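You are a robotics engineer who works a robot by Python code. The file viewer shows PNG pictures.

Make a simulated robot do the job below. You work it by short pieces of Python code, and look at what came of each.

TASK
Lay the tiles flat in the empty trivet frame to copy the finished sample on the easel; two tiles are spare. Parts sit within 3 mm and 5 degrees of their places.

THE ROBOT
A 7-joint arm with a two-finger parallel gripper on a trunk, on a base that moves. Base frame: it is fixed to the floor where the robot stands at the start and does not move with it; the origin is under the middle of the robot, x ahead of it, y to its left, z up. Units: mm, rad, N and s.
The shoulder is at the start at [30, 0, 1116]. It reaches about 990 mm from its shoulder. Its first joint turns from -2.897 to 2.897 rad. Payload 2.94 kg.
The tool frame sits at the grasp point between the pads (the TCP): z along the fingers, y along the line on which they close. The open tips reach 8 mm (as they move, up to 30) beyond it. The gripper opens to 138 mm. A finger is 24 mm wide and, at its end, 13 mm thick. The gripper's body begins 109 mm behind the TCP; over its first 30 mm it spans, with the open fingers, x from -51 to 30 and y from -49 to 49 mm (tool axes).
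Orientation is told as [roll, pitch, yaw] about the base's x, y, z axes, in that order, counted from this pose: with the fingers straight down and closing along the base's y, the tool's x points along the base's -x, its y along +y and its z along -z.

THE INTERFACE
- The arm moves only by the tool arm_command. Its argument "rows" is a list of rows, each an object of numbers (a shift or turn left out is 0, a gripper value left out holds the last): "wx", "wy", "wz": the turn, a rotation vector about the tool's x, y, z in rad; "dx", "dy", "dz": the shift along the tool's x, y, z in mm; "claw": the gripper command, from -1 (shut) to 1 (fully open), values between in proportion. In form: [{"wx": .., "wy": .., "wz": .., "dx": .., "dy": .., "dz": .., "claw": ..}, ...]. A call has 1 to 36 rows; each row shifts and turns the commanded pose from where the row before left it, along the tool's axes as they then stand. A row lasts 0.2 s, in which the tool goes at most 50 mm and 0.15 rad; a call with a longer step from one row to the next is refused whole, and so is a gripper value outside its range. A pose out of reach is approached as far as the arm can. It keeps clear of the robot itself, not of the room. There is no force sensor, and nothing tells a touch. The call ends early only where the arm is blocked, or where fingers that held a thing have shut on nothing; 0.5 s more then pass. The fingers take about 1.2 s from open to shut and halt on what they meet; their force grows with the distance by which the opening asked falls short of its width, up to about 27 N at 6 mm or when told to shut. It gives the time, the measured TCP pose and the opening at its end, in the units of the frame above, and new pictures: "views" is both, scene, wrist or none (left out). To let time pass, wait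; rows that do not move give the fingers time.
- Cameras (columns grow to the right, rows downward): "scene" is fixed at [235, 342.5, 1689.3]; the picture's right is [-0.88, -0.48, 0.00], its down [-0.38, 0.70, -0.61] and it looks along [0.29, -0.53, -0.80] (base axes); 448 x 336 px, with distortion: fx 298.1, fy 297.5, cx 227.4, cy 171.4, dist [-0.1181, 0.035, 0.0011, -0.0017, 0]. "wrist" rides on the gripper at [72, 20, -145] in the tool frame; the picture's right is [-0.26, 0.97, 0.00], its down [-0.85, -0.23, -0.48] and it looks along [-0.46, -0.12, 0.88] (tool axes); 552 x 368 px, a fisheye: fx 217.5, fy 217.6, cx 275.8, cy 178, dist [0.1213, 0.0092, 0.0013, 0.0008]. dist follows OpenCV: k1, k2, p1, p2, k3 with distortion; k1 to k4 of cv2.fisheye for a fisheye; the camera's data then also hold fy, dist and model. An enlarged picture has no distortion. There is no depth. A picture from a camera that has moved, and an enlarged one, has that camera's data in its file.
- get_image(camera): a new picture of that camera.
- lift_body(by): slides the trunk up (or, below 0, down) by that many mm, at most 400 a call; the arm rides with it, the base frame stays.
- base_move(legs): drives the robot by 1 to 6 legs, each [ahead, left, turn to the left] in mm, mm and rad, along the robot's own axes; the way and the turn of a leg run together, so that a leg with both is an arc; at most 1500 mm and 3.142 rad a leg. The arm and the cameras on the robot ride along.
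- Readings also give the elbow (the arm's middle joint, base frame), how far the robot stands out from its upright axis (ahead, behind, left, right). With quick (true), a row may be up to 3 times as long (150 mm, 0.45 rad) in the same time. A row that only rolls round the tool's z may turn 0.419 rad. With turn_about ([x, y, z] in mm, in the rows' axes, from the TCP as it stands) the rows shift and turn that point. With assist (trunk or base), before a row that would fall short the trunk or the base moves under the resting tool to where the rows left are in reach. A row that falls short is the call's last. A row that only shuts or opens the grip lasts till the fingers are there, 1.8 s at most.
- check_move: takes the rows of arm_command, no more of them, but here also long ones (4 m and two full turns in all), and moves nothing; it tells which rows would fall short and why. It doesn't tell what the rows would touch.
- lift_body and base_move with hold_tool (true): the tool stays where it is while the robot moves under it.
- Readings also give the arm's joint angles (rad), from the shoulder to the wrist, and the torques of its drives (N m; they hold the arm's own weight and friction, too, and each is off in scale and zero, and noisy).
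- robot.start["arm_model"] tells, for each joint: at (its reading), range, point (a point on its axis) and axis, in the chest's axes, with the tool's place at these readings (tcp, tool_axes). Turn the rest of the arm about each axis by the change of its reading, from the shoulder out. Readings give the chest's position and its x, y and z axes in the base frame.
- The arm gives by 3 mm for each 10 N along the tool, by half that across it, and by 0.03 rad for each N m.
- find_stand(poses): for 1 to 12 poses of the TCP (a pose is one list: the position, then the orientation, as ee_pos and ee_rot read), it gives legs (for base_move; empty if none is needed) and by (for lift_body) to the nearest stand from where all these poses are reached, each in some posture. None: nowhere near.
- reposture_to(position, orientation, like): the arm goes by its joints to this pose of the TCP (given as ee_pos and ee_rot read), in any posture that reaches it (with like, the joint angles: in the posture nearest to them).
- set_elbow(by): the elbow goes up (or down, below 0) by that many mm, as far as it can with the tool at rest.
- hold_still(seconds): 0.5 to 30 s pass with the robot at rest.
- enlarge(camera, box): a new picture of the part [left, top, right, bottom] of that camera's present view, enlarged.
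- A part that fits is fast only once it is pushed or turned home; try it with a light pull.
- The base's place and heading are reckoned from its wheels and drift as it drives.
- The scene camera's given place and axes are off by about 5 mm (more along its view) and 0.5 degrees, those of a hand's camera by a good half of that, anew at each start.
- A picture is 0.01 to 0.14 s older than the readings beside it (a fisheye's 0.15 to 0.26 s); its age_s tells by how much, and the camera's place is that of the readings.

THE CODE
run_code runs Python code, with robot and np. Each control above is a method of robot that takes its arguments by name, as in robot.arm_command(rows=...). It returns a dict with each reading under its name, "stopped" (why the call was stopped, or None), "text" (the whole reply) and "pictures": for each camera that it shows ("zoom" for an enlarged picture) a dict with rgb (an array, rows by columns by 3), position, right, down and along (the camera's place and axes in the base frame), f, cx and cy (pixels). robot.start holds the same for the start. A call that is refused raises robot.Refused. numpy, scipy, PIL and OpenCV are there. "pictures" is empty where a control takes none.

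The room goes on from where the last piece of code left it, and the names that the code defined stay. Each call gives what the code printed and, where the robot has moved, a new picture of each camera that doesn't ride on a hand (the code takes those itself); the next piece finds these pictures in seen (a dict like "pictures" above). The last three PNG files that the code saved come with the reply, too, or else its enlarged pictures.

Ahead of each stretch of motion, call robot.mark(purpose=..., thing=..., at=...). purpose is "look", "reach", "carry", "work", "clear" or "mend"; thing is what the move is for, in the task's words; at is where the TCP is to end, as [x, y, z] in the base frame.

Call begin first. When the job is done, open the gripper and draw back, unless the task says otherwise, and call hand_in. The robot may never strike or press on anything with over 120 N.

Request:
begin()

```text
The code runs in /workdir/runs/start0.
clock: 0.0
ee_pos: [237.3, -261.9, 1117.6]
ee_rot: [0.0, 0.0, 0.001]
width: 138.1
joint angles: [0.333, -0.129, -0.52, 2.033, -0.068, 1.222, -0.826]
joint torques: [-0.55, -6.23, 0.41, -6.43, -0.11, 0.13, 0.0]
elbow: [8.4, -10.3, 1477.8]
trunk travel left (down, up): [-336.0, 118.0]
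robot x, y, heading: [2.6, -2.2, -0.001]
stands out: [288.0, 283.0, 283.0, 355.0]
chest position: [0.4, -0.3, 1115.7]
chest axes: [[1.0, 0.0, 0.0], [0.0, 1.0, 0.0], [0.0, 0.0, 1.0]]
at 0 s; pictures: scene
```

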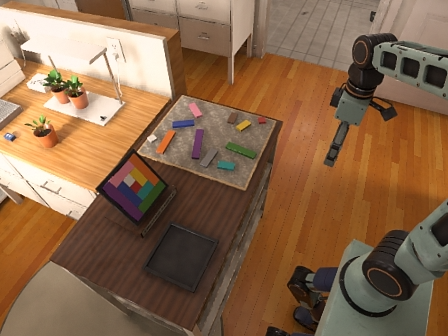

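```python
print(robot.start.keys())
print(robot.start['text'])
print(robot.start['arm_model'])
p=robot.start['pictures']['scene']
print({k:v for k,v in p.items() if k!='rgb'})
from PIL import Image
import cv2
Z={}
for n,b in dict(easel=[90,140,185,245],frame=[135,210,230,300],mat=[135,88,290,195]).items():
    r=robot.enlarge(camera='scene',box=b)
    z=r['pictures']['zoom'];Z[n]=z
    print(n,z['rgb'].shape,{k:v for k,v in z.items() if k!='rgb'})
    Image.fromarray(z['rgb']).save(n+'.png')
```

```text
dict_keys(['stopped', 'text', 'clock', 'ee_pos', 'ee_rot', 'width', 'joint angles', 'joint torques', 'elbow', 'trunk travel left (down, up)', 'robot x, y, heading', 'stands out', 'chest position', 'chest axes', 'pictures', 'arm_model'])
clock: 0.0
ee_pos: [237.3, -261.9, 1117.6]
ee_rot: [0.0, 0.0, 0.001]
width: 138.1
joint angles: [0.333, -0.129, -0.52, 2.033, -0.068, 1.222, -0.826]
joint torques: [-0.55, -6.23, 0.41, -6.43, -0.11, 0.13, 0.0]
elbow: [8.4, -10.3, 1477.8]
trunk travel left (down, up): [-336.0, 118.0]
robot x, y, heading: [2.6, -2.2, -0.001]
stands out: [288.0, 283.0, 283.0, 355.0]
chest position: [0.4, -0.3, 1115.7]
chest axes: [[1.0, 0.0, 0.0], [0.0, 1.0, 0.0], [0.0, 0.0, 1.0]]
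{'at': [0.33353, -0.12968, -0.51941, 2.03348, -0.06824, 1.22156, -0.82606], 'range': [[-2.86234, 2.86234], [-1.46608, 2.05949], [-2.56563, 2.56563], [0.03491, 2.56563], [-2.86234, 2.86234], [-2.00713, 2.00713], [-3.00197, 3.00197]], 'point': [[30.0, 0.0, -140.0], [30.0, 0.0, 0.0], [16.8, 4.6, 107.1], [8.3, -10.4, 360.8], [85.8, -98.0, 354.6], [237.4, -262.4, 273.2], [237.4, -262.4, 203.2]], 'axis': [[0.0, 0.0, -1.0], [0.3274, 0.9449, 0.0], [-0.1222, 0.0424, 0.9916], [0.7493, 0.6591, 0.0642], [0.637, -0.6909, -0.3421], [0.7352, 0.6778, 0.0001], [0.0002, 0.0, -1.0]], 'slides': [False, False, False, False, False, False, False], 'tcp': [237.4, -262.4, 1.2], 'tool_axes': [[-1.0, 0.0, -0.0002], [0.0, 1.0, 0.0], [0.0002, 0.0, -1.0]]}
{'position': array([ 235. ,  342.5, 1689.3]), 'right': array([-0.8773, -0.4799,  0.    ]), 'down': array([-0.3817,  0.6977, -0.6062]), 'along': array([ 0.2909, -0.5319, -0.7953]), 'f': 298.1, 'cx': 227.4, 'cy': 171.4, 'fy': 297.5, 'dist': array([-0.1181,  0.035 ,  0.0011, -0.0017,  0.    ]), 'model': 'radial', 'age_s': 0.074}
easel (333, 448, 3) {'position': array([ 235. ,  342.5, 1689.3]), 'right': array([-0.8773, -0.4799,  0.    ]), 'down': array([-0.3817,  0.6977, -0.6062]), 'along': array([ 0.2909, -0.5319, -0.7953]), 'f': 916.5, 'cx': 506.5, 'cy': 99.4, 'age_s': 0.074}
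frame (333, 448, 3) {'position': array([ 235. ,  342.5, 1689.3]), 'right': array([-0.8773, -0.4799,  0.    ]), 'down': array([-0.3817,  0.6977, -0.6062]), 'along': array([ 0.2909, -0.5319, -0.7953]), 'f': 1055.2, 'cx': 387.4, 'cy': -137.3, 'age_s': 0.074}
mat (333, 448, 3) {'position': array([ 235. ,  342.5, 1689.3]), 'right': array([-0.8773, -0.4799,  0.    ]), 'down': array([-0.3817,  0.6977, -0.6062]), 'along': array([ 0.2909, -0.5319, -0.7953]), 'f': 846.0, 'cx': 267.3, 'cy': 253.5, 'age_s': 0.074}
at 0 s; pictures: easel.png, frame.png, mat.png
```

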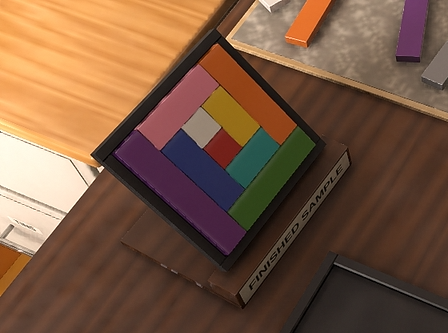

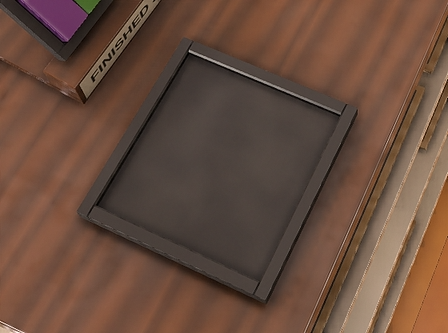

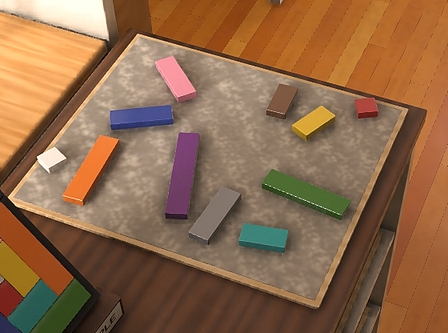

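```python
def zoom(cam,box,name=None,scale=2):
    r=robot.enlarge(camera=cam,box=box)
    z=r['pictures']['zoom']
    if name:
        Z[name]=z
        im=Image.fromarray(z['rgb']); im=im.resize((im.width*scale,im.height*scale),Image.BICUBIC); im.save(name+'.png')
    return z
for n,b in dict(easel2=[92,148,176,240],frame2=[140,218,222,296]).items():
    z=zoom('scene',b,n); print(n,z['rgb'].shape,z['f'],z['cx'],z['cy'])
r=robot.get_image(camera='wrist')
w=r['pictures']['wrist'];print({k:v for k,v in w.items() if k!='rgb'})
Image.fromarray(w['rgb']).resize((1104,736),Image.BICUBIC).save('w.png')
```

```text
easel2 (333, 448, 3) 1048.1 558.9 84.5
frame2 (333, 448, 3) 1215.5 417.8 -190.8
{'position': array([ 164.1, -241.1, 1261.9]), 'right': array([2.613e-01, 9.653e-01, 6.000e-04]), 'down': array([ 0.8486, -0.23  ,  0.4765]), 'along': array([ 0.46  , -0.124 , -0.8792]), 'f': 217.5, 'cx': 275.8, 'cy': 178.0, 'fy': 217.6, 'dist': array([0.1213, 0.0092, 0.0013, 0.0008]), 'model': 'fisheye', 'age_s': 0.237}
at 0 s; pictures: easel2.png, frame2.png, w.png
```

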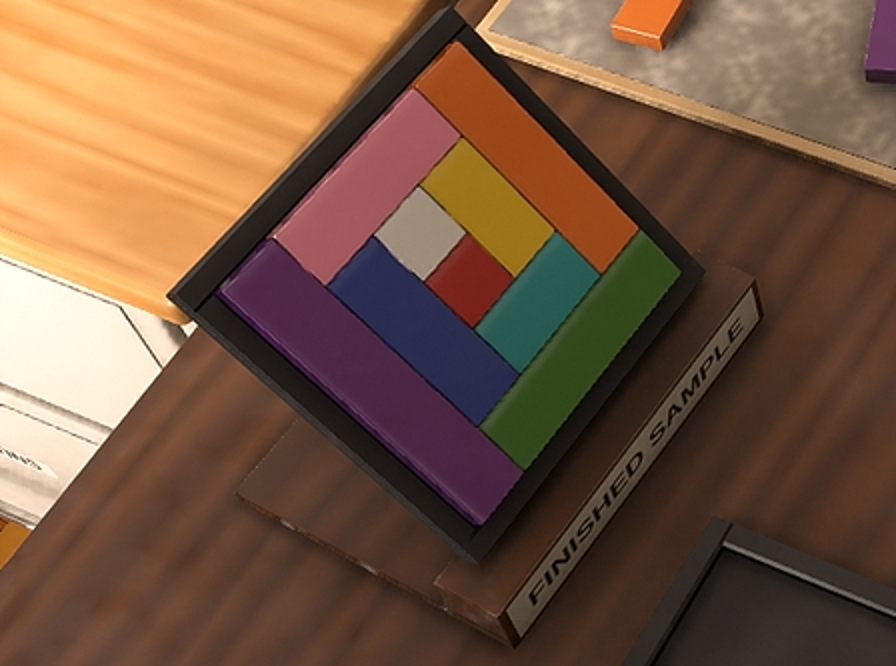

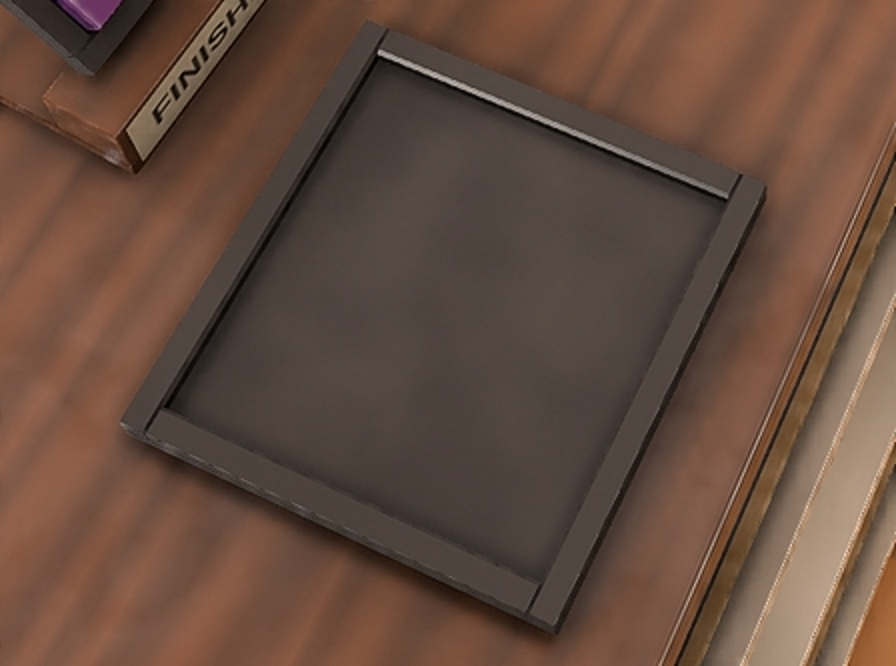

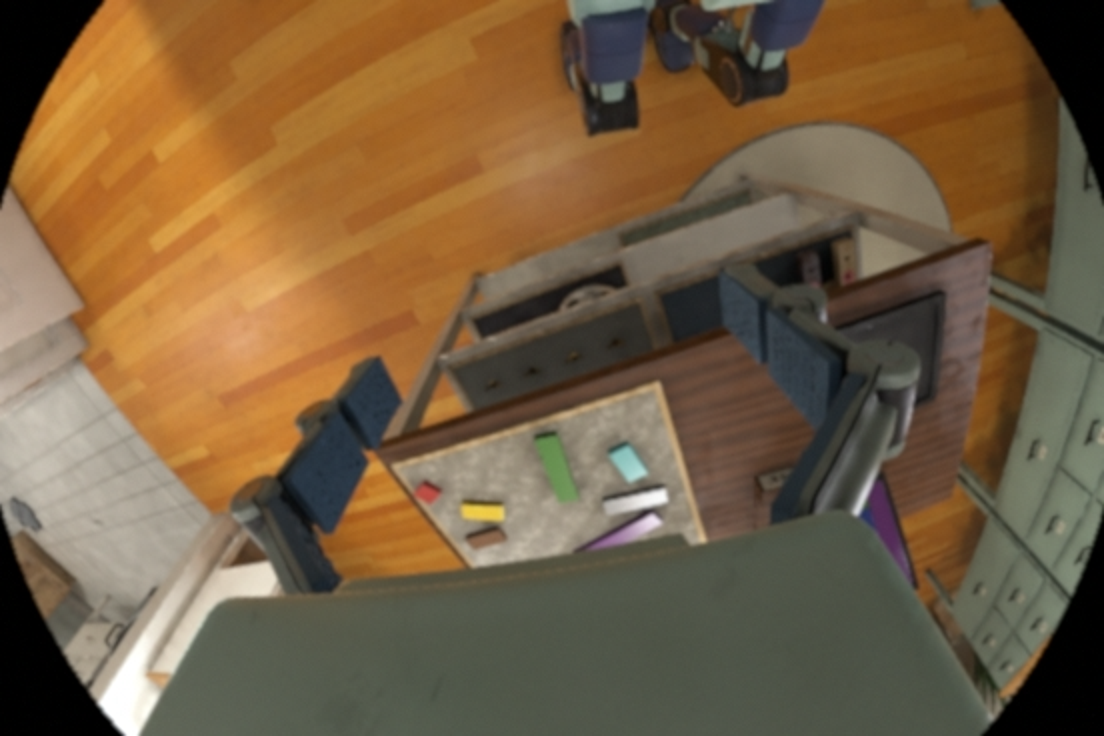

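```python
def ray(c,u,v):
    m=c.get('model')
    if m=='fisheye':
        K=np.array([[c['f'],0,c['cx']],[0,c['fy'],c['cy']],[0,0,1.]])
        x,y=cv2.fisheye.undistortPoints(np.array([[[u,v]]],float),K,np.array(c['dist'],float)).ravel()
    elif m=='radial':
        K=np.array([[c['f'],0,c['cx']],[0,c['fy'],c['cy']],[0,0,1.]])
        x,y=cv2.undistortPoints(np.array([[[u,v]]],float),K,np.array(c['dist'],float)).ravel()
    else:
        x=(u-c['cx'])/c['f'];y=(v-c['cy'])/c.get('fy',c['f'])
    d=x*np.array(c['right'])+y*np.array(c['down'])+np.array(c['along'])
    return np.array(c['position'],float),d/np.linalg.norm(d)
def onz(c,u,v,z):
    o,d=ray(c,u,v);return o+d*(z-o[2])/d[2]
def proj(c,P):
    P=np.atleast_2d(np.array(P,float))-c['position']
    q=np.stack([P@c['right'],P@c['down'],P@c['along']],1)
    m=c.get('model')
    K=np.array([[c['f'],0,c['cx']],[0,c.get('fy',c['f']),c['cy']],[0,0,1.]])
    if m=='fisheye':
        return cv2.fisheye.projectPoints(q[None],np.zeros(3),np.zeros(3),K,np.array(c['dist'],float))[0].reshape(-1,2)
    if m=='radial':
        return cv2.projectPoints(q,np.zeros(3),np.zeros(3),K,np.array(c['dist'],float))[0].reshape(-1,2)
    return np.stack([q[:,0]/q[:,2]*K[0,0]+K[0,2],q[:,1]/q[:,2]*K[1,1]+K[1,2]],1)
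def tri(rs):
    A=np.zeros((3,3));b=np.zeros(3)
    for o,d in rs:
        M=np.eye(3)-np.outer(d,d);A+=M;b+=M@o
    P=np.linalg.solve(A,b)
    return P,[round(float(np.linalg.norm(np.cross(P-o,d))),2) for o,d in rs]
for n,c,b in [('sA','scene',[190,125,265,181]),('sB','scene',[212,98,287,154]),('wA','wrist',[190,180,360,295])]:
    z=zoom(c,b,n); print(n,z['rgb'].shape,{k:v for k,v in z.items() if k!='rgb'})
```

```text
sA (333, 448, 3) {'position': array([ 235. ,  342.5, 1689.3]), 'right': array([-0.8773, -0.4799,  0.    ]), 'down': array([-0.3817,  0.6977, -0.6062]), 'along': array([ 0.2909, -0.5319, -0.7953]), 'f': 1757.5, 'cx': 223.1, 'cy': 275.7, 'age_s': 0.074}
sB (333, 448, 3) {'position': array([ 235. ,  342.5, 1689.3]), 'right': array([-0.8773, -0.4799,  0.    ]), 'down': array([-0.3817,  0.6977, -0.6062]), 'along': array([ 0.2909, -0.5319, -0.7953]), 'f': 1735.0, 'cx': 93.1, 'cy': 434.1, 'age_s': 0.074}
wA (552, 552, 3) {'position': array([ 164.1, -241.1, 1261.9]), 'right': array([2.613e-01, 9.653e-01, 6.000e-04]), 'down': array([ 0.8486, -0.23  ,  0.4765]), 'along': array([ 0.46  , -0.124 , -0.8792]), 'f': 640.0, 'cx': 278.6, 'cy': 82.8, 'age_s': 0.237}
at 0 s; pictures: sA.png, sB.png, wA.png
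```

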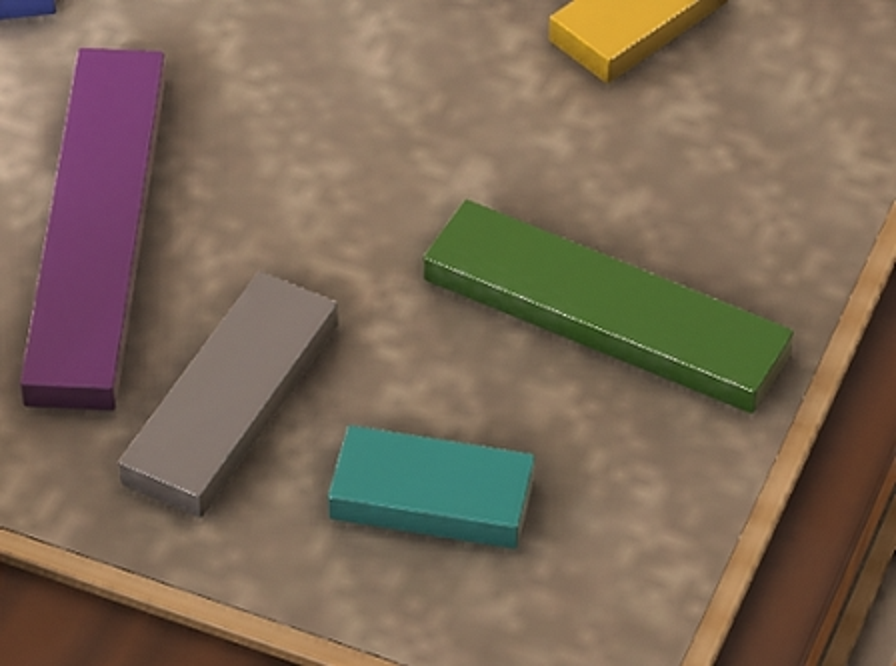

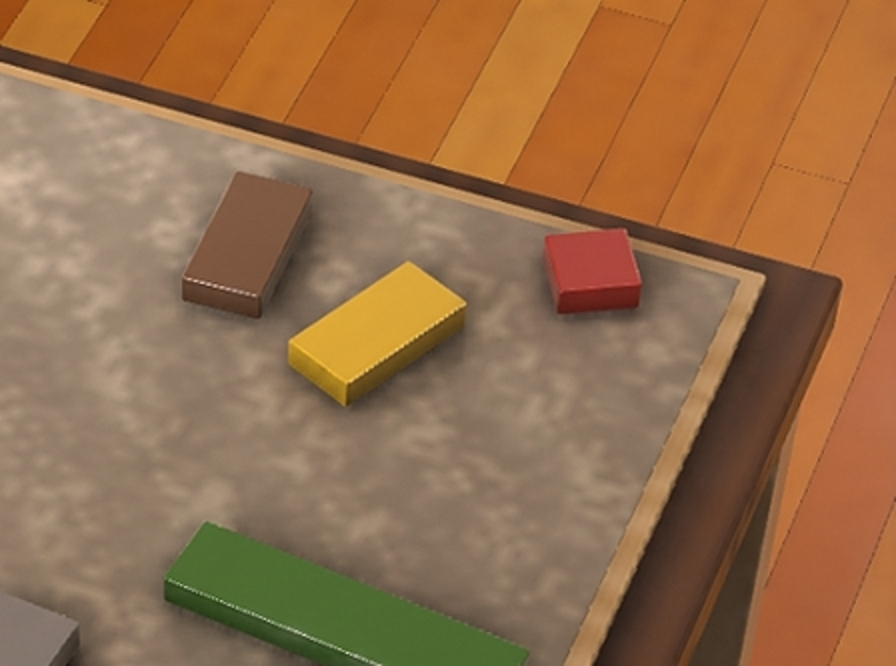

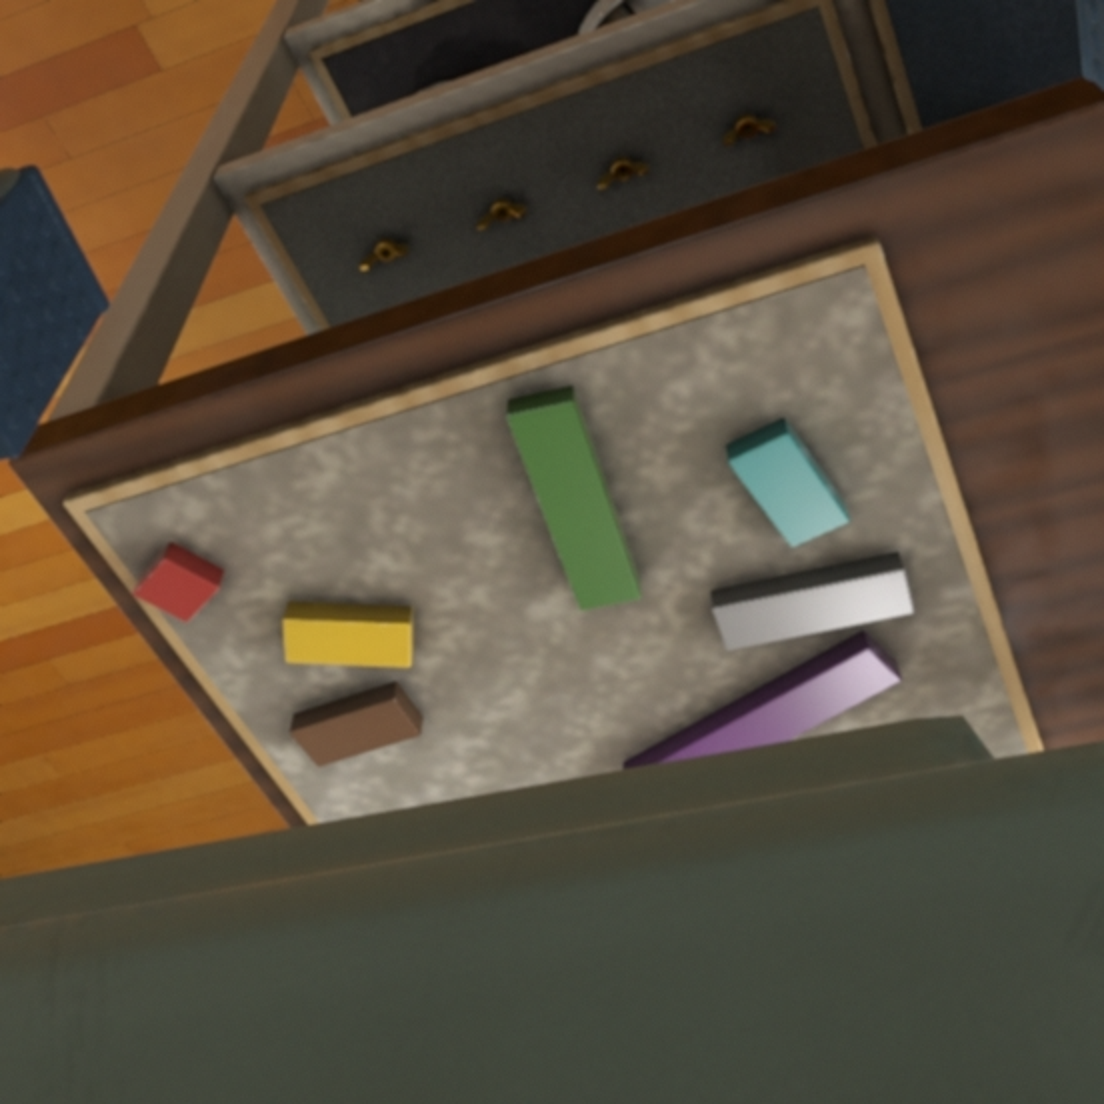

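```python
def R2(n,U,V,s=2): return ray(Z[n],(U+.5)/s-.5,(V+.5)/s-.5)
def O2(n,U,V,z,s=2): return onz(Z[n],(U+.5)/s-.5,(V+.5)/s-.5,z)
np.set_printoptions(precision=2,suppress=True,linewidth=160)
prs=[('sA',794,332,508,413),('sA',754,393,574,401),('sA',425,258,640,597),('sA',468,200,582,609),
('sA',534,454,728,459),('sA',518,526,787,433),('sA',329,497,849,520),('sA',347,426,793,546),
('sB',466,302,283,620),('sB',346,379,413,624),('sB',289,342,411,667),('sB',408,262,286,662),
('sB',765,275,65,501),('sB',842,280,14,461)]
for n,a,b,c,d in prs:
    print(tri([R2(n,a,b),R2('wA',c,d)]))
for n,c,b in [('sC','scene',[138,110,213,166]),('sD','scene',[160,90,235,146])]:
    z=zoom(c,b,n)
```

```text
(array([ 488.34, -350.06,  846.61]), [0.57, 0.57])
(array([ 488.99, -321.9 ,  846.48]), [0.07, 0.07])
(array([ 606.38, -322.21,  845.68]), [0.61, 0.61])
(array([ 605.24, -349.24,  847.61]), [0.96, 0.96])
(array([ 537.73, -267.58,  845.22]), [0.73, 0.73])
(array([ 529.22, -240.65,  845.7 ]), [0.13, 0.13])
(array([ 585.37, -223.32,  844.75]), [0.28, 0.28])
(array([ 594.01, -249.76,  845.22]), [0.55, 0.55])
(array([ 575.4 , -482.34,  848.69]), [1.17, 1.17])
(array([ 593.49, -426.44,  849.8 ]), [2.25, 2.25])
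(array([ 620.5 , -435.93,  848.17]), [1.06, 1.06])
(array([ 602.4 , -491.39,  847.96]), [1.21, 1.21])
(array([ 492.4 , -555.24,  837.98]), [1.81, 1.81])
(array([ 468.28, -569.29,  834.57]), [2.04, 2.04])
at 0 s; pictures: sC.png, sD.png
```

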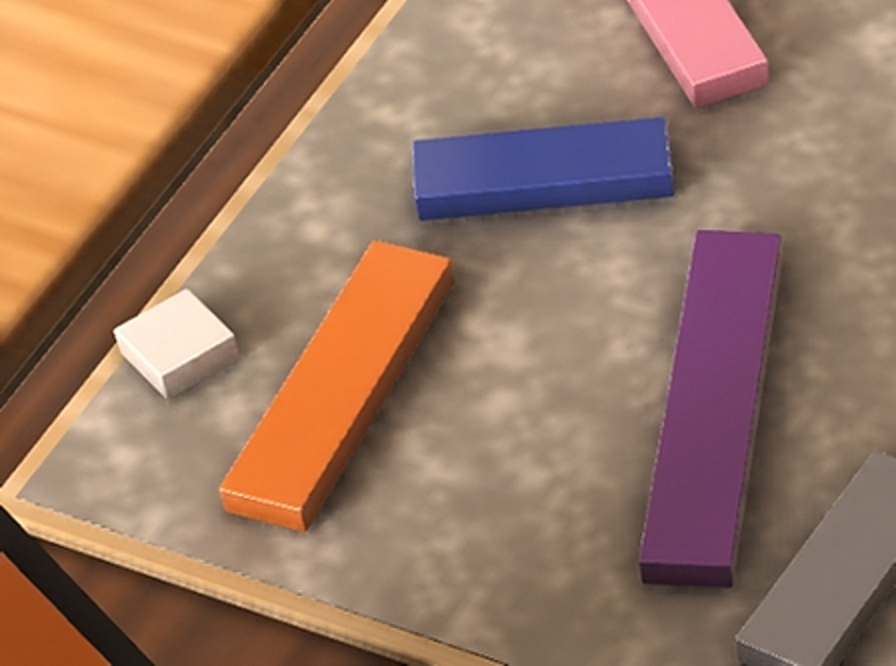

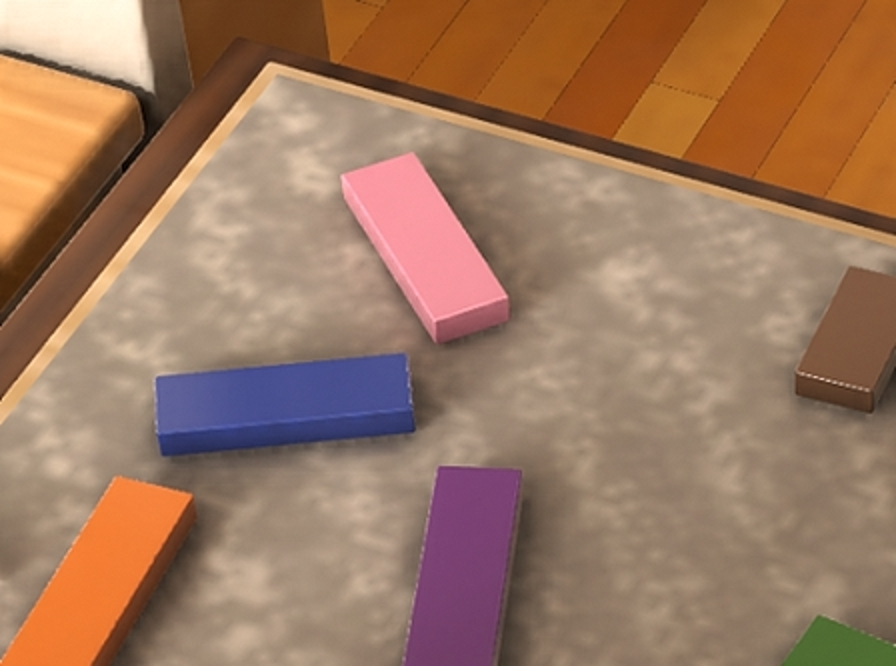

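```python
TC={'green':('sA',[(794,332),(754,393),(425,258),(468,200)]),
'teal':('sA',[(534,454),(518,526),(329,497),(347,426)]),
'purple':('sA',[(78,48),(165,51),(113,388),(22,385)]),
'grey':('sA',[(259,271),(337,301),(200,497),(120,463)]),
'yellow':('sB',[(466,302),(408,262),(289,342),(346,379)]),
'brown':('sB',[(237,172),(312,187),(260,297),(182,278)]),
'red':('sB',[(545,235),(626,229),(641,283),(558,291)]),
'white':('sC',[(114,332),(188,290),(236,335),(163,378)]),
'orange':('sC',[(373,240),(451,259),(302,510),(220,490)]),
'blue':('sC',[(413,141),(417,197),(672,173),(666,118)]),
'pink':('sD',[(341,175),(414,153),(509,296),(435,321)])}
def rect(P):
    P=np.array(P);c=P.mean(0)
    a=((P[1]-P[0])+(P[2]-P[3]))/2; b=((P[3]-P[0])+(P[2]-P[1]))/2
    return c,np.linalg.norm(a),np.linalg.norm(b),np.degrees(np.arctan2(a[1],a[0])),np.degrees(np.arctan2(b[1],b[0]))
for k,(n,ps) in TC.items():
    P=[O2(n,*p,846) for p in ps]
    c,w_,l,a1,a2=rect(P); print(k,c,'w %.1f l %.1f  angw %.1f angl %.1f'%(w_,l,a1,a2))
# thickness
def drop(n,top,bot,z):
    P=O2(n,*top,z);o,d=R2(n,*bot)
    t=((P[:2]-o[:2])@d[:2])/(d[:2]@d[:2]);return z-(o+t*d)[2]
print(drop('sA',(518,526),(517,547),846),drop('sA',(754,393),(753,411),846),drop('sB',(346,379),(346,404),846),drop('sA',(113,388),(114,409),846))
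for z in (838,842):
    print('outer',rect([O2('frame2',*p,z) for p in [(366,21),(767,184),(556,622),(121,422)]]))
    print('inner',rect([O2('frame2',*p,z) for p in [(378,49),(729,193),(540,585),(164,407)]]))
print(drop('frame2',(556,622),(556,634),840),drop('frame2',(121,422),(123,432),840))
for n,c,b in [('fA','scene',[160,215,190,238]),('fB','scene',[200,230,230,253]),('fC','scene',[180,276,210,299])]:
    z=zoom(c,b,n);print(z['f'])
```

```text
green [ 547.9  -336.93  846.  ] w 28.9 l 117.6  angw 89.8 angl -0.2
teal [ 561.63 -245.18  846.  ] w 28.5 l 58.8  angw 108.3 angl 17.7
purple [ 710.73 -288.97  846.  ] w 29.1 l 149.0  angw -153.9 angl 115.4
grey [ 635.26 -248.1   846.  ] w 28.4 l 89.0  angw -178.7 angl 91.8
yellow [ 600.11 -463.32  846.  ] w 27.2 l 57.9  angw -16.0 angl 71.0
brown [ 660.65 -481.15  846.  ] w 28.5 l 59.4  angw -169.3 angl 99.4
red [ 547.6  -527.38  846.  ] w 29.4 l 28.3  angw -144.3 angl 124.7
white [ 882.58 -225.19  846.  ] w 29.1 l 28.6  angw -109.1 angl 161.6
orange [ 824.62 -237.42  846.  ] w 28.9 l 118.6  angw -169.0 angl 101.1
blue [ 822.41 -354.71  846.  ] w 28.2 l 88.3  angw 127.4 angl -143.7
pink [ 823.7  -448.08  846.  ] w 29.0 l 88.3  angw -125.1 angl 145.4
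10.495132283311477 8.764439479604789 11.981842086079382 10.205340258426531
outer (array([519.2 , 111.96, 838.  ]), np.float64(171.73809846767205), np.float64(171.1278341832106), np.float64(-174.5315254300453), np.float64(95.3225875836864))
inner (array([519.4 , 111.62, 838.  ]), np.float64(150.05986407808572), np.float64(152.80526634457155), np.float64(-174.92743306272448), np.float64(95.62901932174198))
outer (array([517.87, 113.04, 842.  ]), np.float64(170.9311533321491), np.float64(170.3237564941082), np.float64(-174.5315254300453), np.float64(95.32258758368643))
inner (array([518.06, 112.71, 842.  ]), np.float64(149.35477837820034), np.float64(152.08728083373137), np.float64(-174.92743306272448), np.float64(95.62901932174199))
12.798150019568652 7.842516687671946
4184.2
4184.2
4044.2
at 0 s; pictures: fA.png, fB.png, fC.png
```

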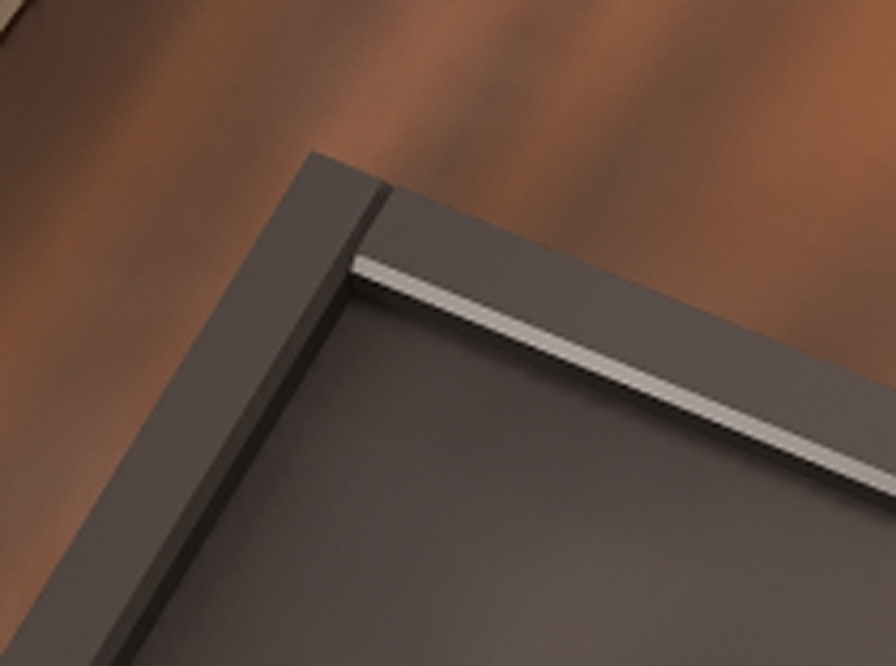

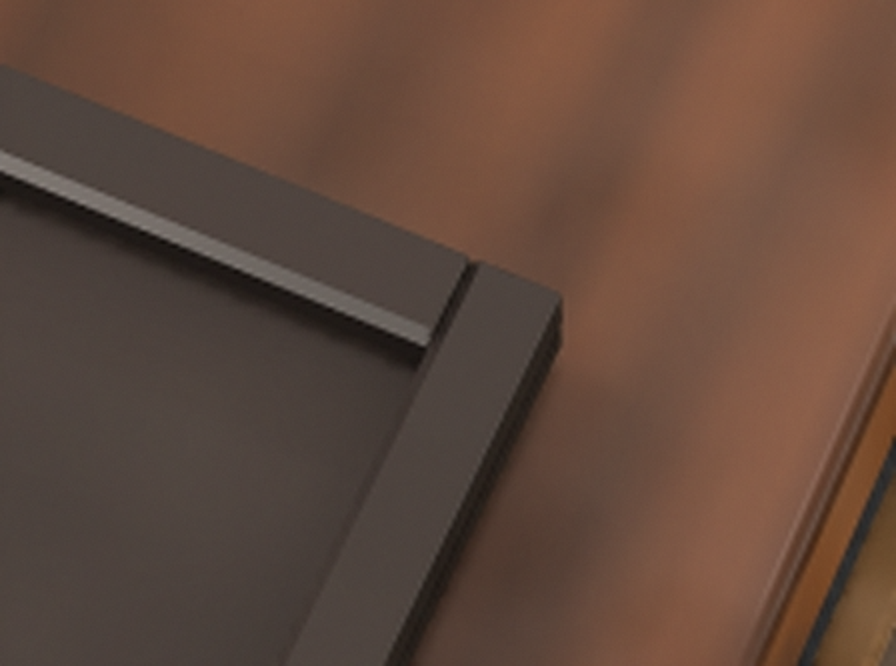

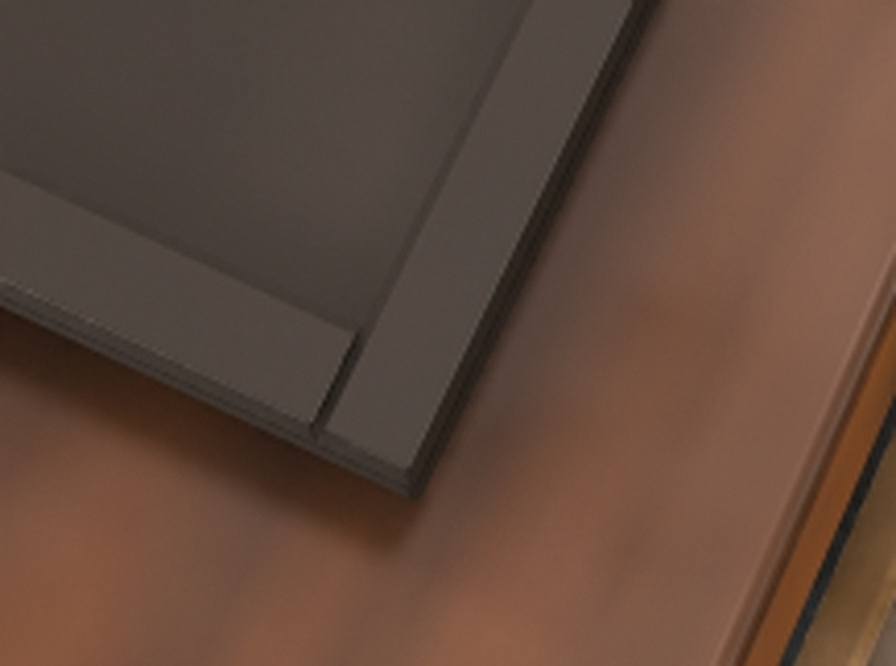

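```python
z=zoom('scene',[170,100,340,336],'tab')
z=zoom('wrist',[190,0,500,240],'wtab')
z=zoom('wrist',[130,160,230,280],'wfL')
zoom('wrist',[340,115,440,225],'wfR');
import os
a=Image.open('wfL.png').resize((700,700));b=Image.open('wfR.png').resize((700,700));im=Image.new('RGB',(1400,700));im.paste(a,(0,0));im.paste(b,(700,0));os.remove('wfL.png');os.remove('wfR.png');im.save('fing.png')
def fs(ps):
    try:
        r=robot.find_stand(poses=ps);print(r['text'])
    except robot.Refused as e: print('ref',e)
fs([[882,-225,868,0,0,-0.33]])
fs([[823,-448,868,0,0,0.96]])
fs([[882,-225,868,0,0,-0.33],[823,-448,868,0,0,0.96],[519,172,868,0,0,0.1],[547,-527,868,0,0,0.6]])
```

```text
legs: [[825.0, -825.0, 0.0]]
by: 0.0
legs: [[450.0, -900.0, 0.0]]
by: 0.0
legs: None
by: None
at 0 s; pictures: scene, tab.png, wtab.png, fing.png
```

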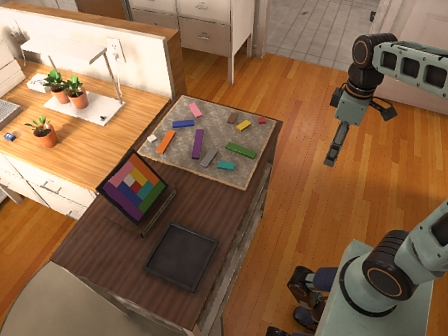

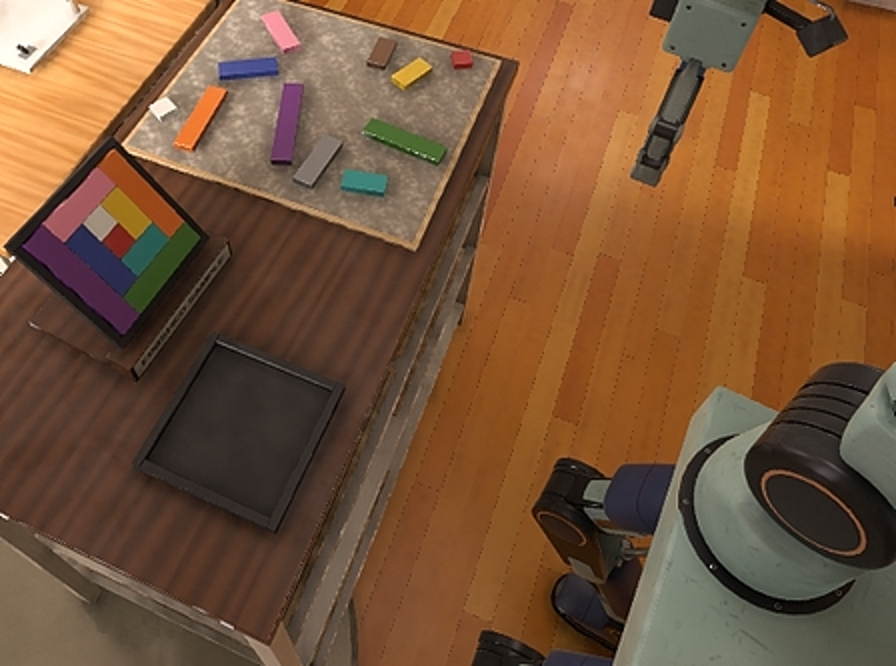

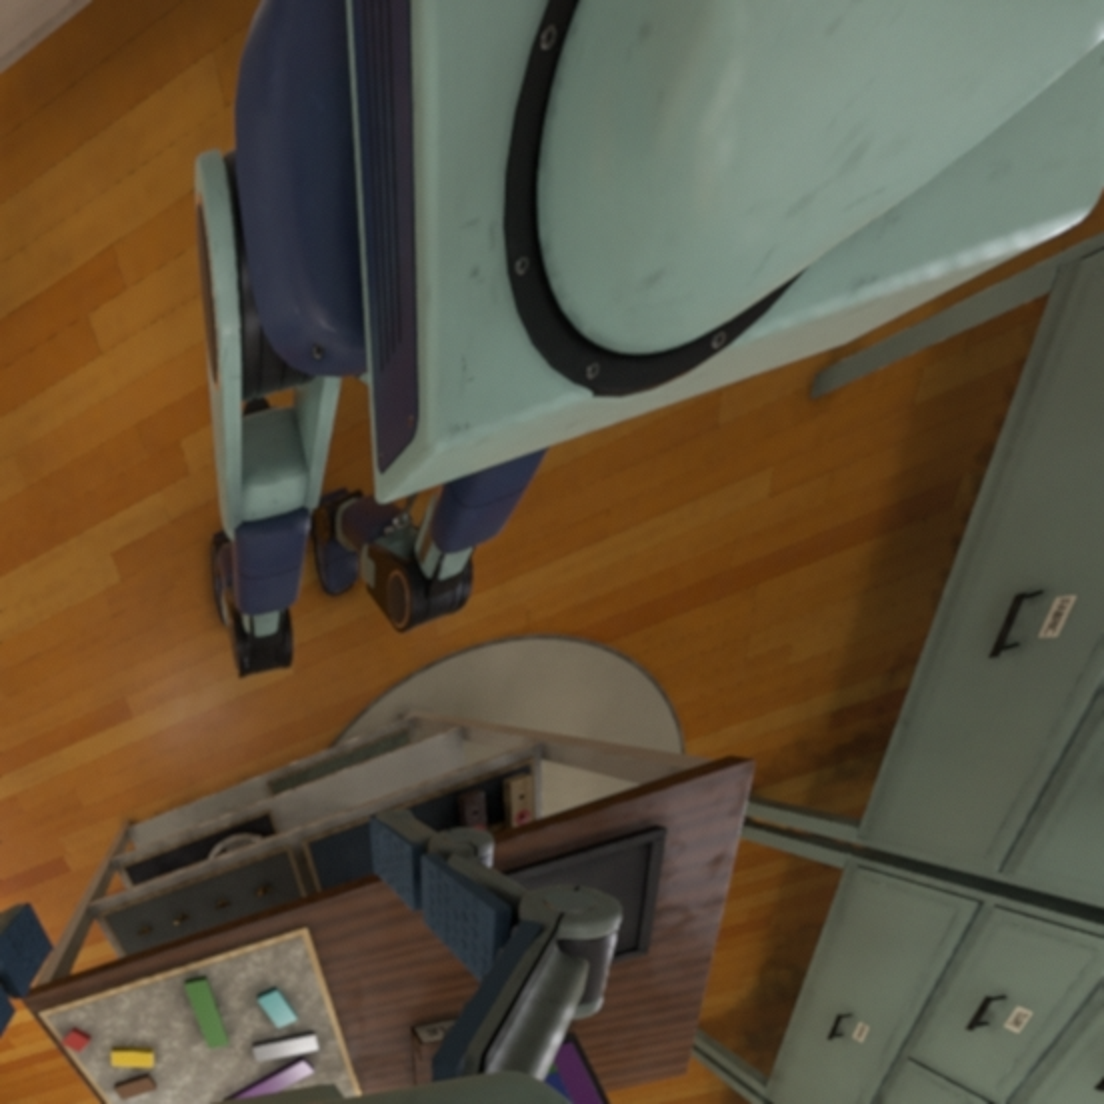

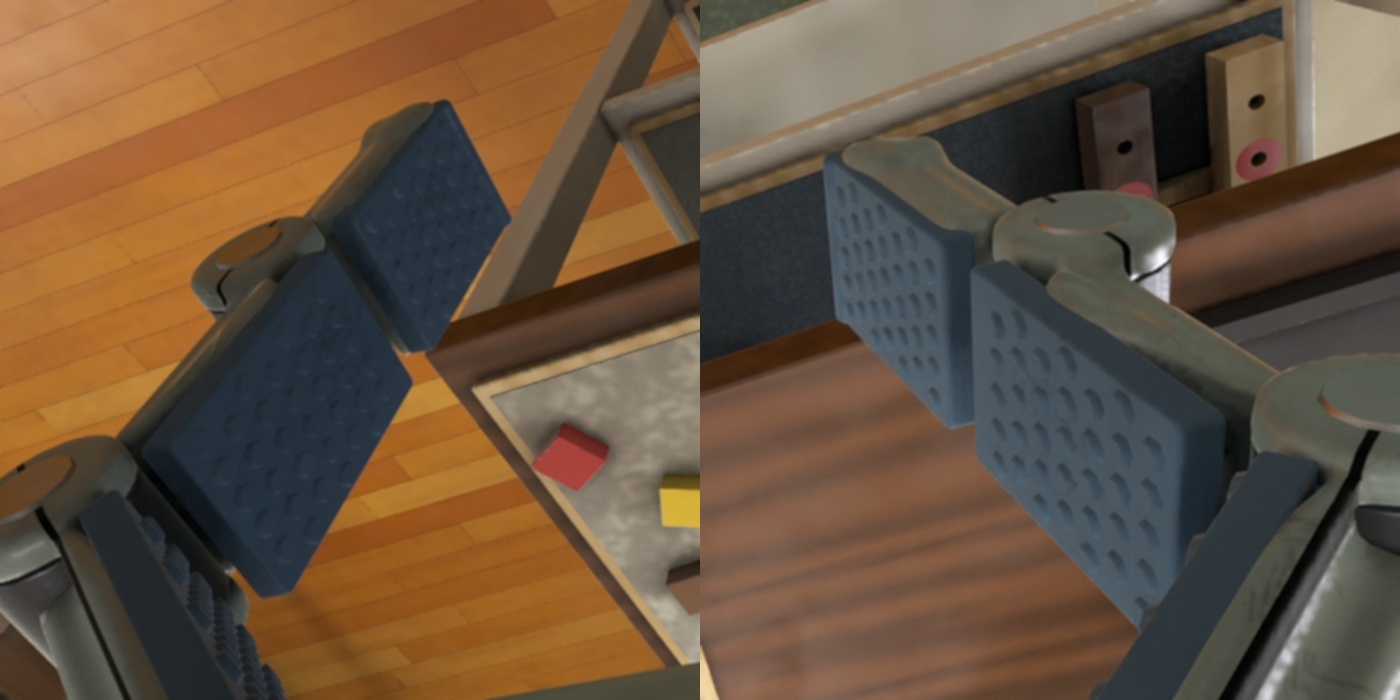

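```python
from scipy.spatial.transform import Rotation as Rot
from scipy.optimize import least_squares
R0=np.diag([-1.,1,-1])
def Rof(rpy): return Rot.from_euler('xyz',rpy).as_matrix()@R0
def rpyof(R): return Rot.from_matrix(R@R0).as_euler('xyz')
def row_between(p0,Ra,p1,Rb,claw=None):
    d=Ra.T@(np.array(p1)-p0);w=Rot.from_matrix(Ra.T@Rb).as_rotvec()
    r=dict(dx=float(d[0]),dy=float(d[1]),dz=float(d[2]),wx=float(w[0]),wy=float(w[1]),wz=float(w[2]))
    if claw is not None:r['claw']=float(claw)
    return r
st=robot.start
p0=np.array(st['ee_pos']);Ra=Rof(st['ee_rot'])
for D,pit in [(680,0),(695,0),(705,0),(712,0),(720,-0.09),(730,-0.14),(740,-0.14)]:
    r=robot.check_move(rows=[row_between(p0,Ra,[30+D,0,868],Rof([0,pit,0]))]);print(D,pit,r['text'].replace('\n',' | '))
print('corner L',tri([R2('tab',277,645),R2('wtab',755,762)]))
print('corner R',tri([R2('tab',519,60),R2('wtab',25,997)]))
print('foot R',tri([R2('tab',463,326),R2('wtab',131,821)]), O2('tab',463,326,0),O2('wtab',131,821,0),O2('wtab',412,712,0))
print('frame',tri([R2('tab',279,521),R2('wtab',666,830)]))
print('knee',tri([R2('tab',535,505),R2('wtab',280,668)]))
zoom('wrist',[220,75,400,200],'wlegs')
zoom('scene',[190,110,300,336],'slegs')
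zoom('wrist',[420,105,510,215],'wfr');
```

```text
680 0 every row is in reach
695 0 every row is in reach
705 0 every row is in reach
712 0 every row is in reach
720 -0.09 every row is in reach
730 -0.14 every row is in reach
740 -0.14 every row is in reach
corner L (array([376.37, 272.6 , 826.11]), [5.66, 5.66])
corner R (array([ 469.1 , -569.34,  833.15]), [5.79, 5.79])
foot R (array([ 472.98, -540.05,   47.02]), [5.1, 5.1]) [ 474.94 -562.56    0.  ] [ 490.02 -553.91    0.  ] [401.18 292.69   0.  ]
frame (array([424.42, 181.97, 847.56]), [0.95, 0.95])
knee (array([ 189.59, -106.61,  427.08]), [0.06, 0.06])
at 0 s; pictures: scene, wlegs.png, slegs.png, wfr.png
```

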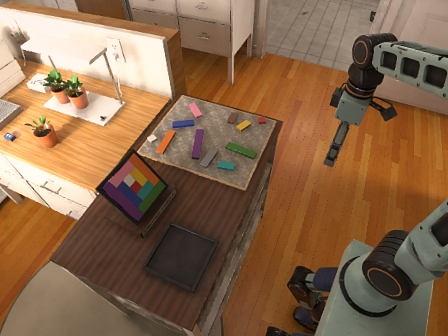

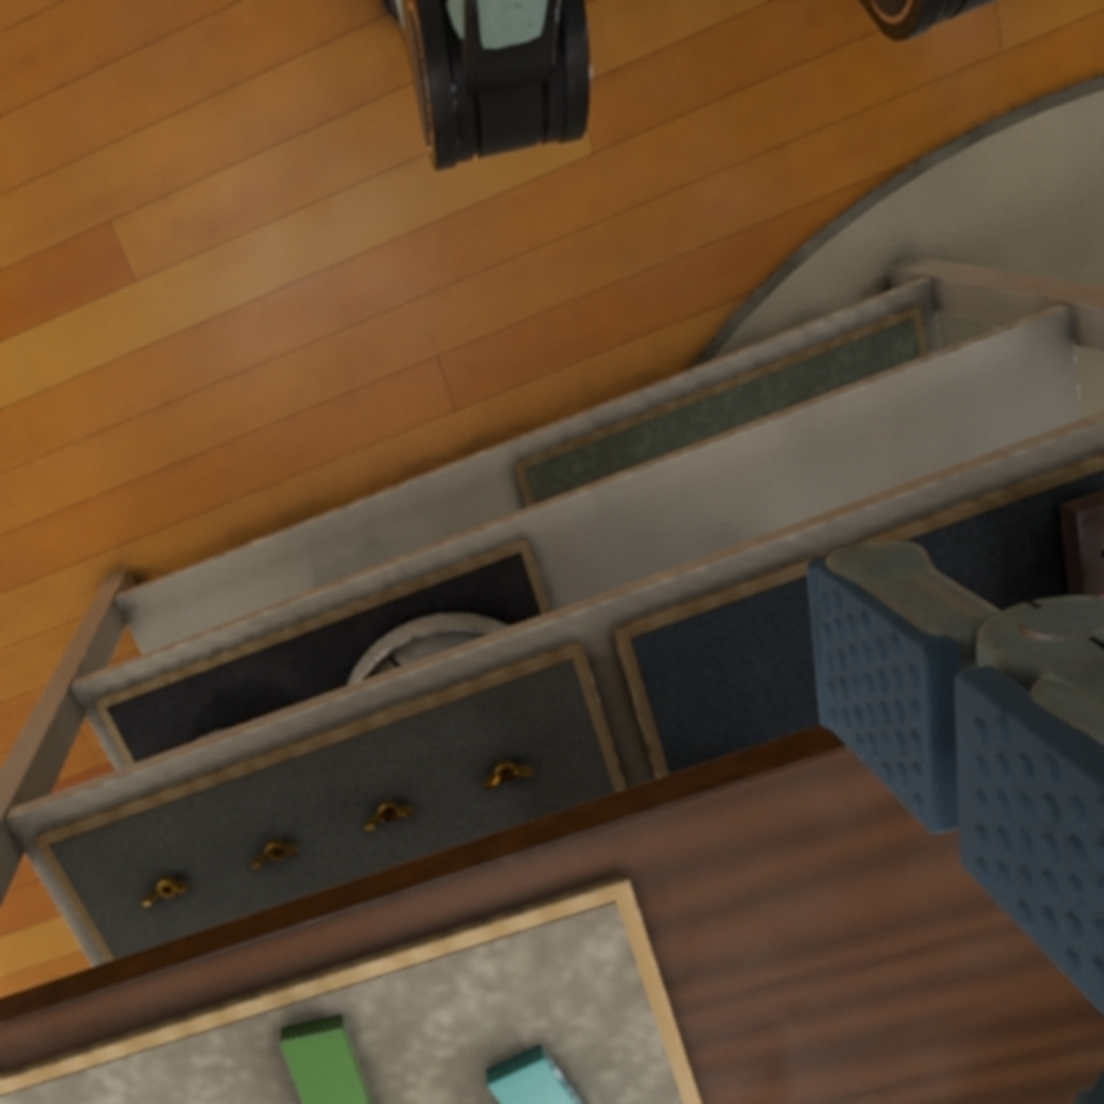

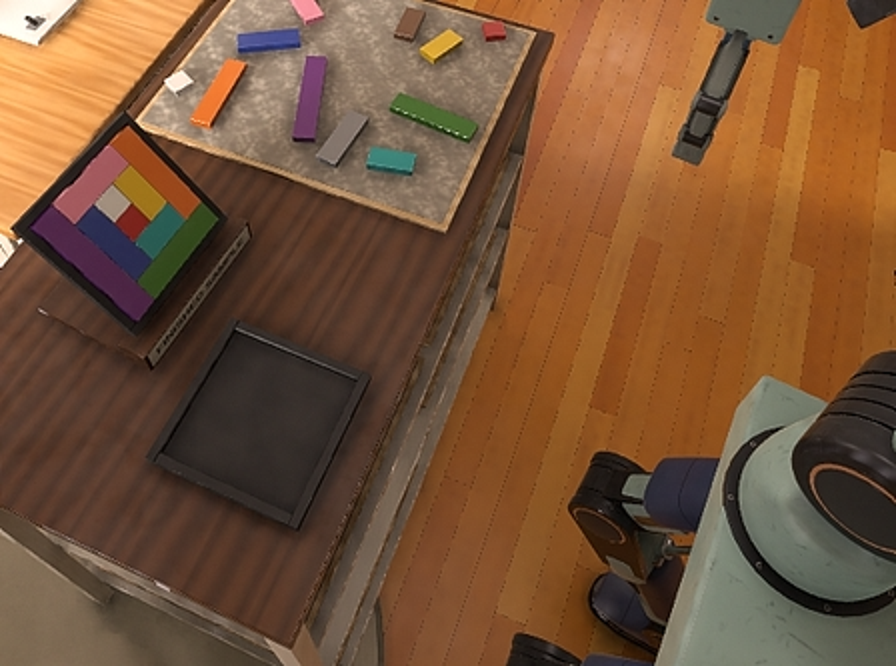

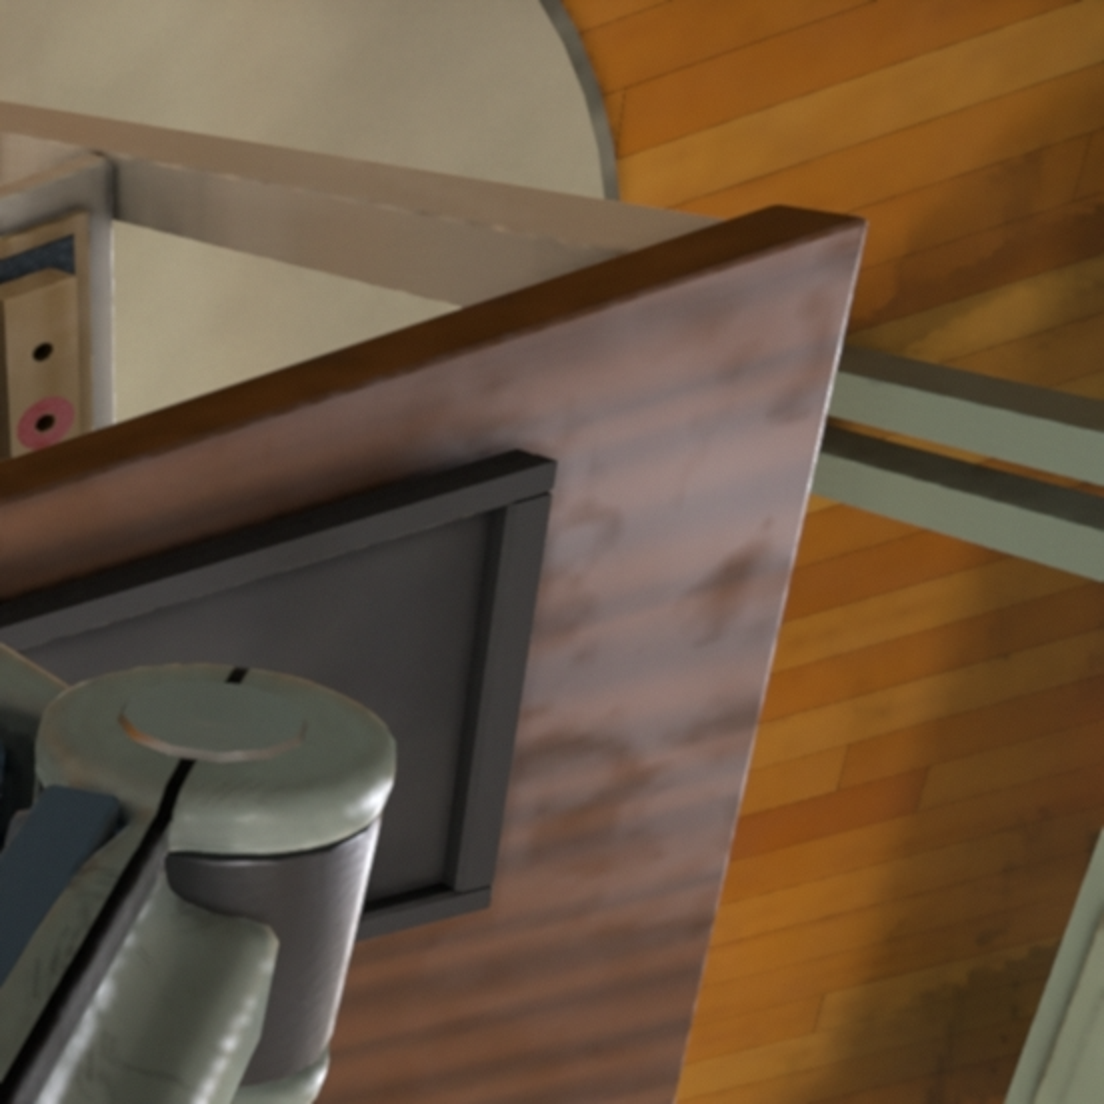

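```python
# easel: fit square of tile tops (149 mm)
c=Z['easel2']
uv=(np.array([(219,293),(457,42),(682,271),(481,526)])+.5)/2-.5   # TL,TR,BR,BL
obj=np.array([[-74.5,74.5,0],[74.5,74.5,0],[74.5,-74.5,0],[-74.5,-74.5,0]])
def f(x): return (proj(c,obj@Rot.from_euler('xyz',x[3:]).as_matrix().T+x[:3])-uv).ravel()
s=least_squares(f,[720,20,930,1.0,0,-1.47]);print(s.x[:3],np.degrees(s.x[3:]),np.abs(s.fun).max())
Re=Rot.from_euler('xyz',s.x[3:]).as_matrix()
print(obj*86/74.5@Re.T+s.x[:3])
print('easel base',[O2('easel2',*p,833) for p in [(515,648),(762,317),(240,502)]])
H=cv2.getPerspectiveTransform(np.float32(uv),np.float32([[75,75],[671,75],[671,671],[75,671]]))
Image.fromarray(cv2.warpPerspective(c['rgb'],H,(746,746),flags=cv2.INTER_CUBIC)).save('sample_rect.png')
zoom('wrist',[160,170,210,230],'tipL');zoom('wrist',[350,122,405,187],'tipR');
for k,b in dict(s_frA=[140,218,215,274],s_frB=[145,240,220,296]).items(): Z[k]=zoom('scene',b)
```

```text
[729.38  27.35 934.82] [ 49.79  -0.96 -89.69] 0.3473993315282655
[[ 784.42  114.74  999.05]
 [ 785.36  -57.23 1001.94]
 [ 674.34  -60.05  870.6 ]
 [ 673.4   111.92  867.7 ]]
easel base [array([653.45, 127.42, 833.  ]), array([657.2 , -67.52, 833.  ]), array([809.36, 131.03, 833.  ])]
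at 0 s; pictures: sample_rect.png, tipL.png, tipR.png
```

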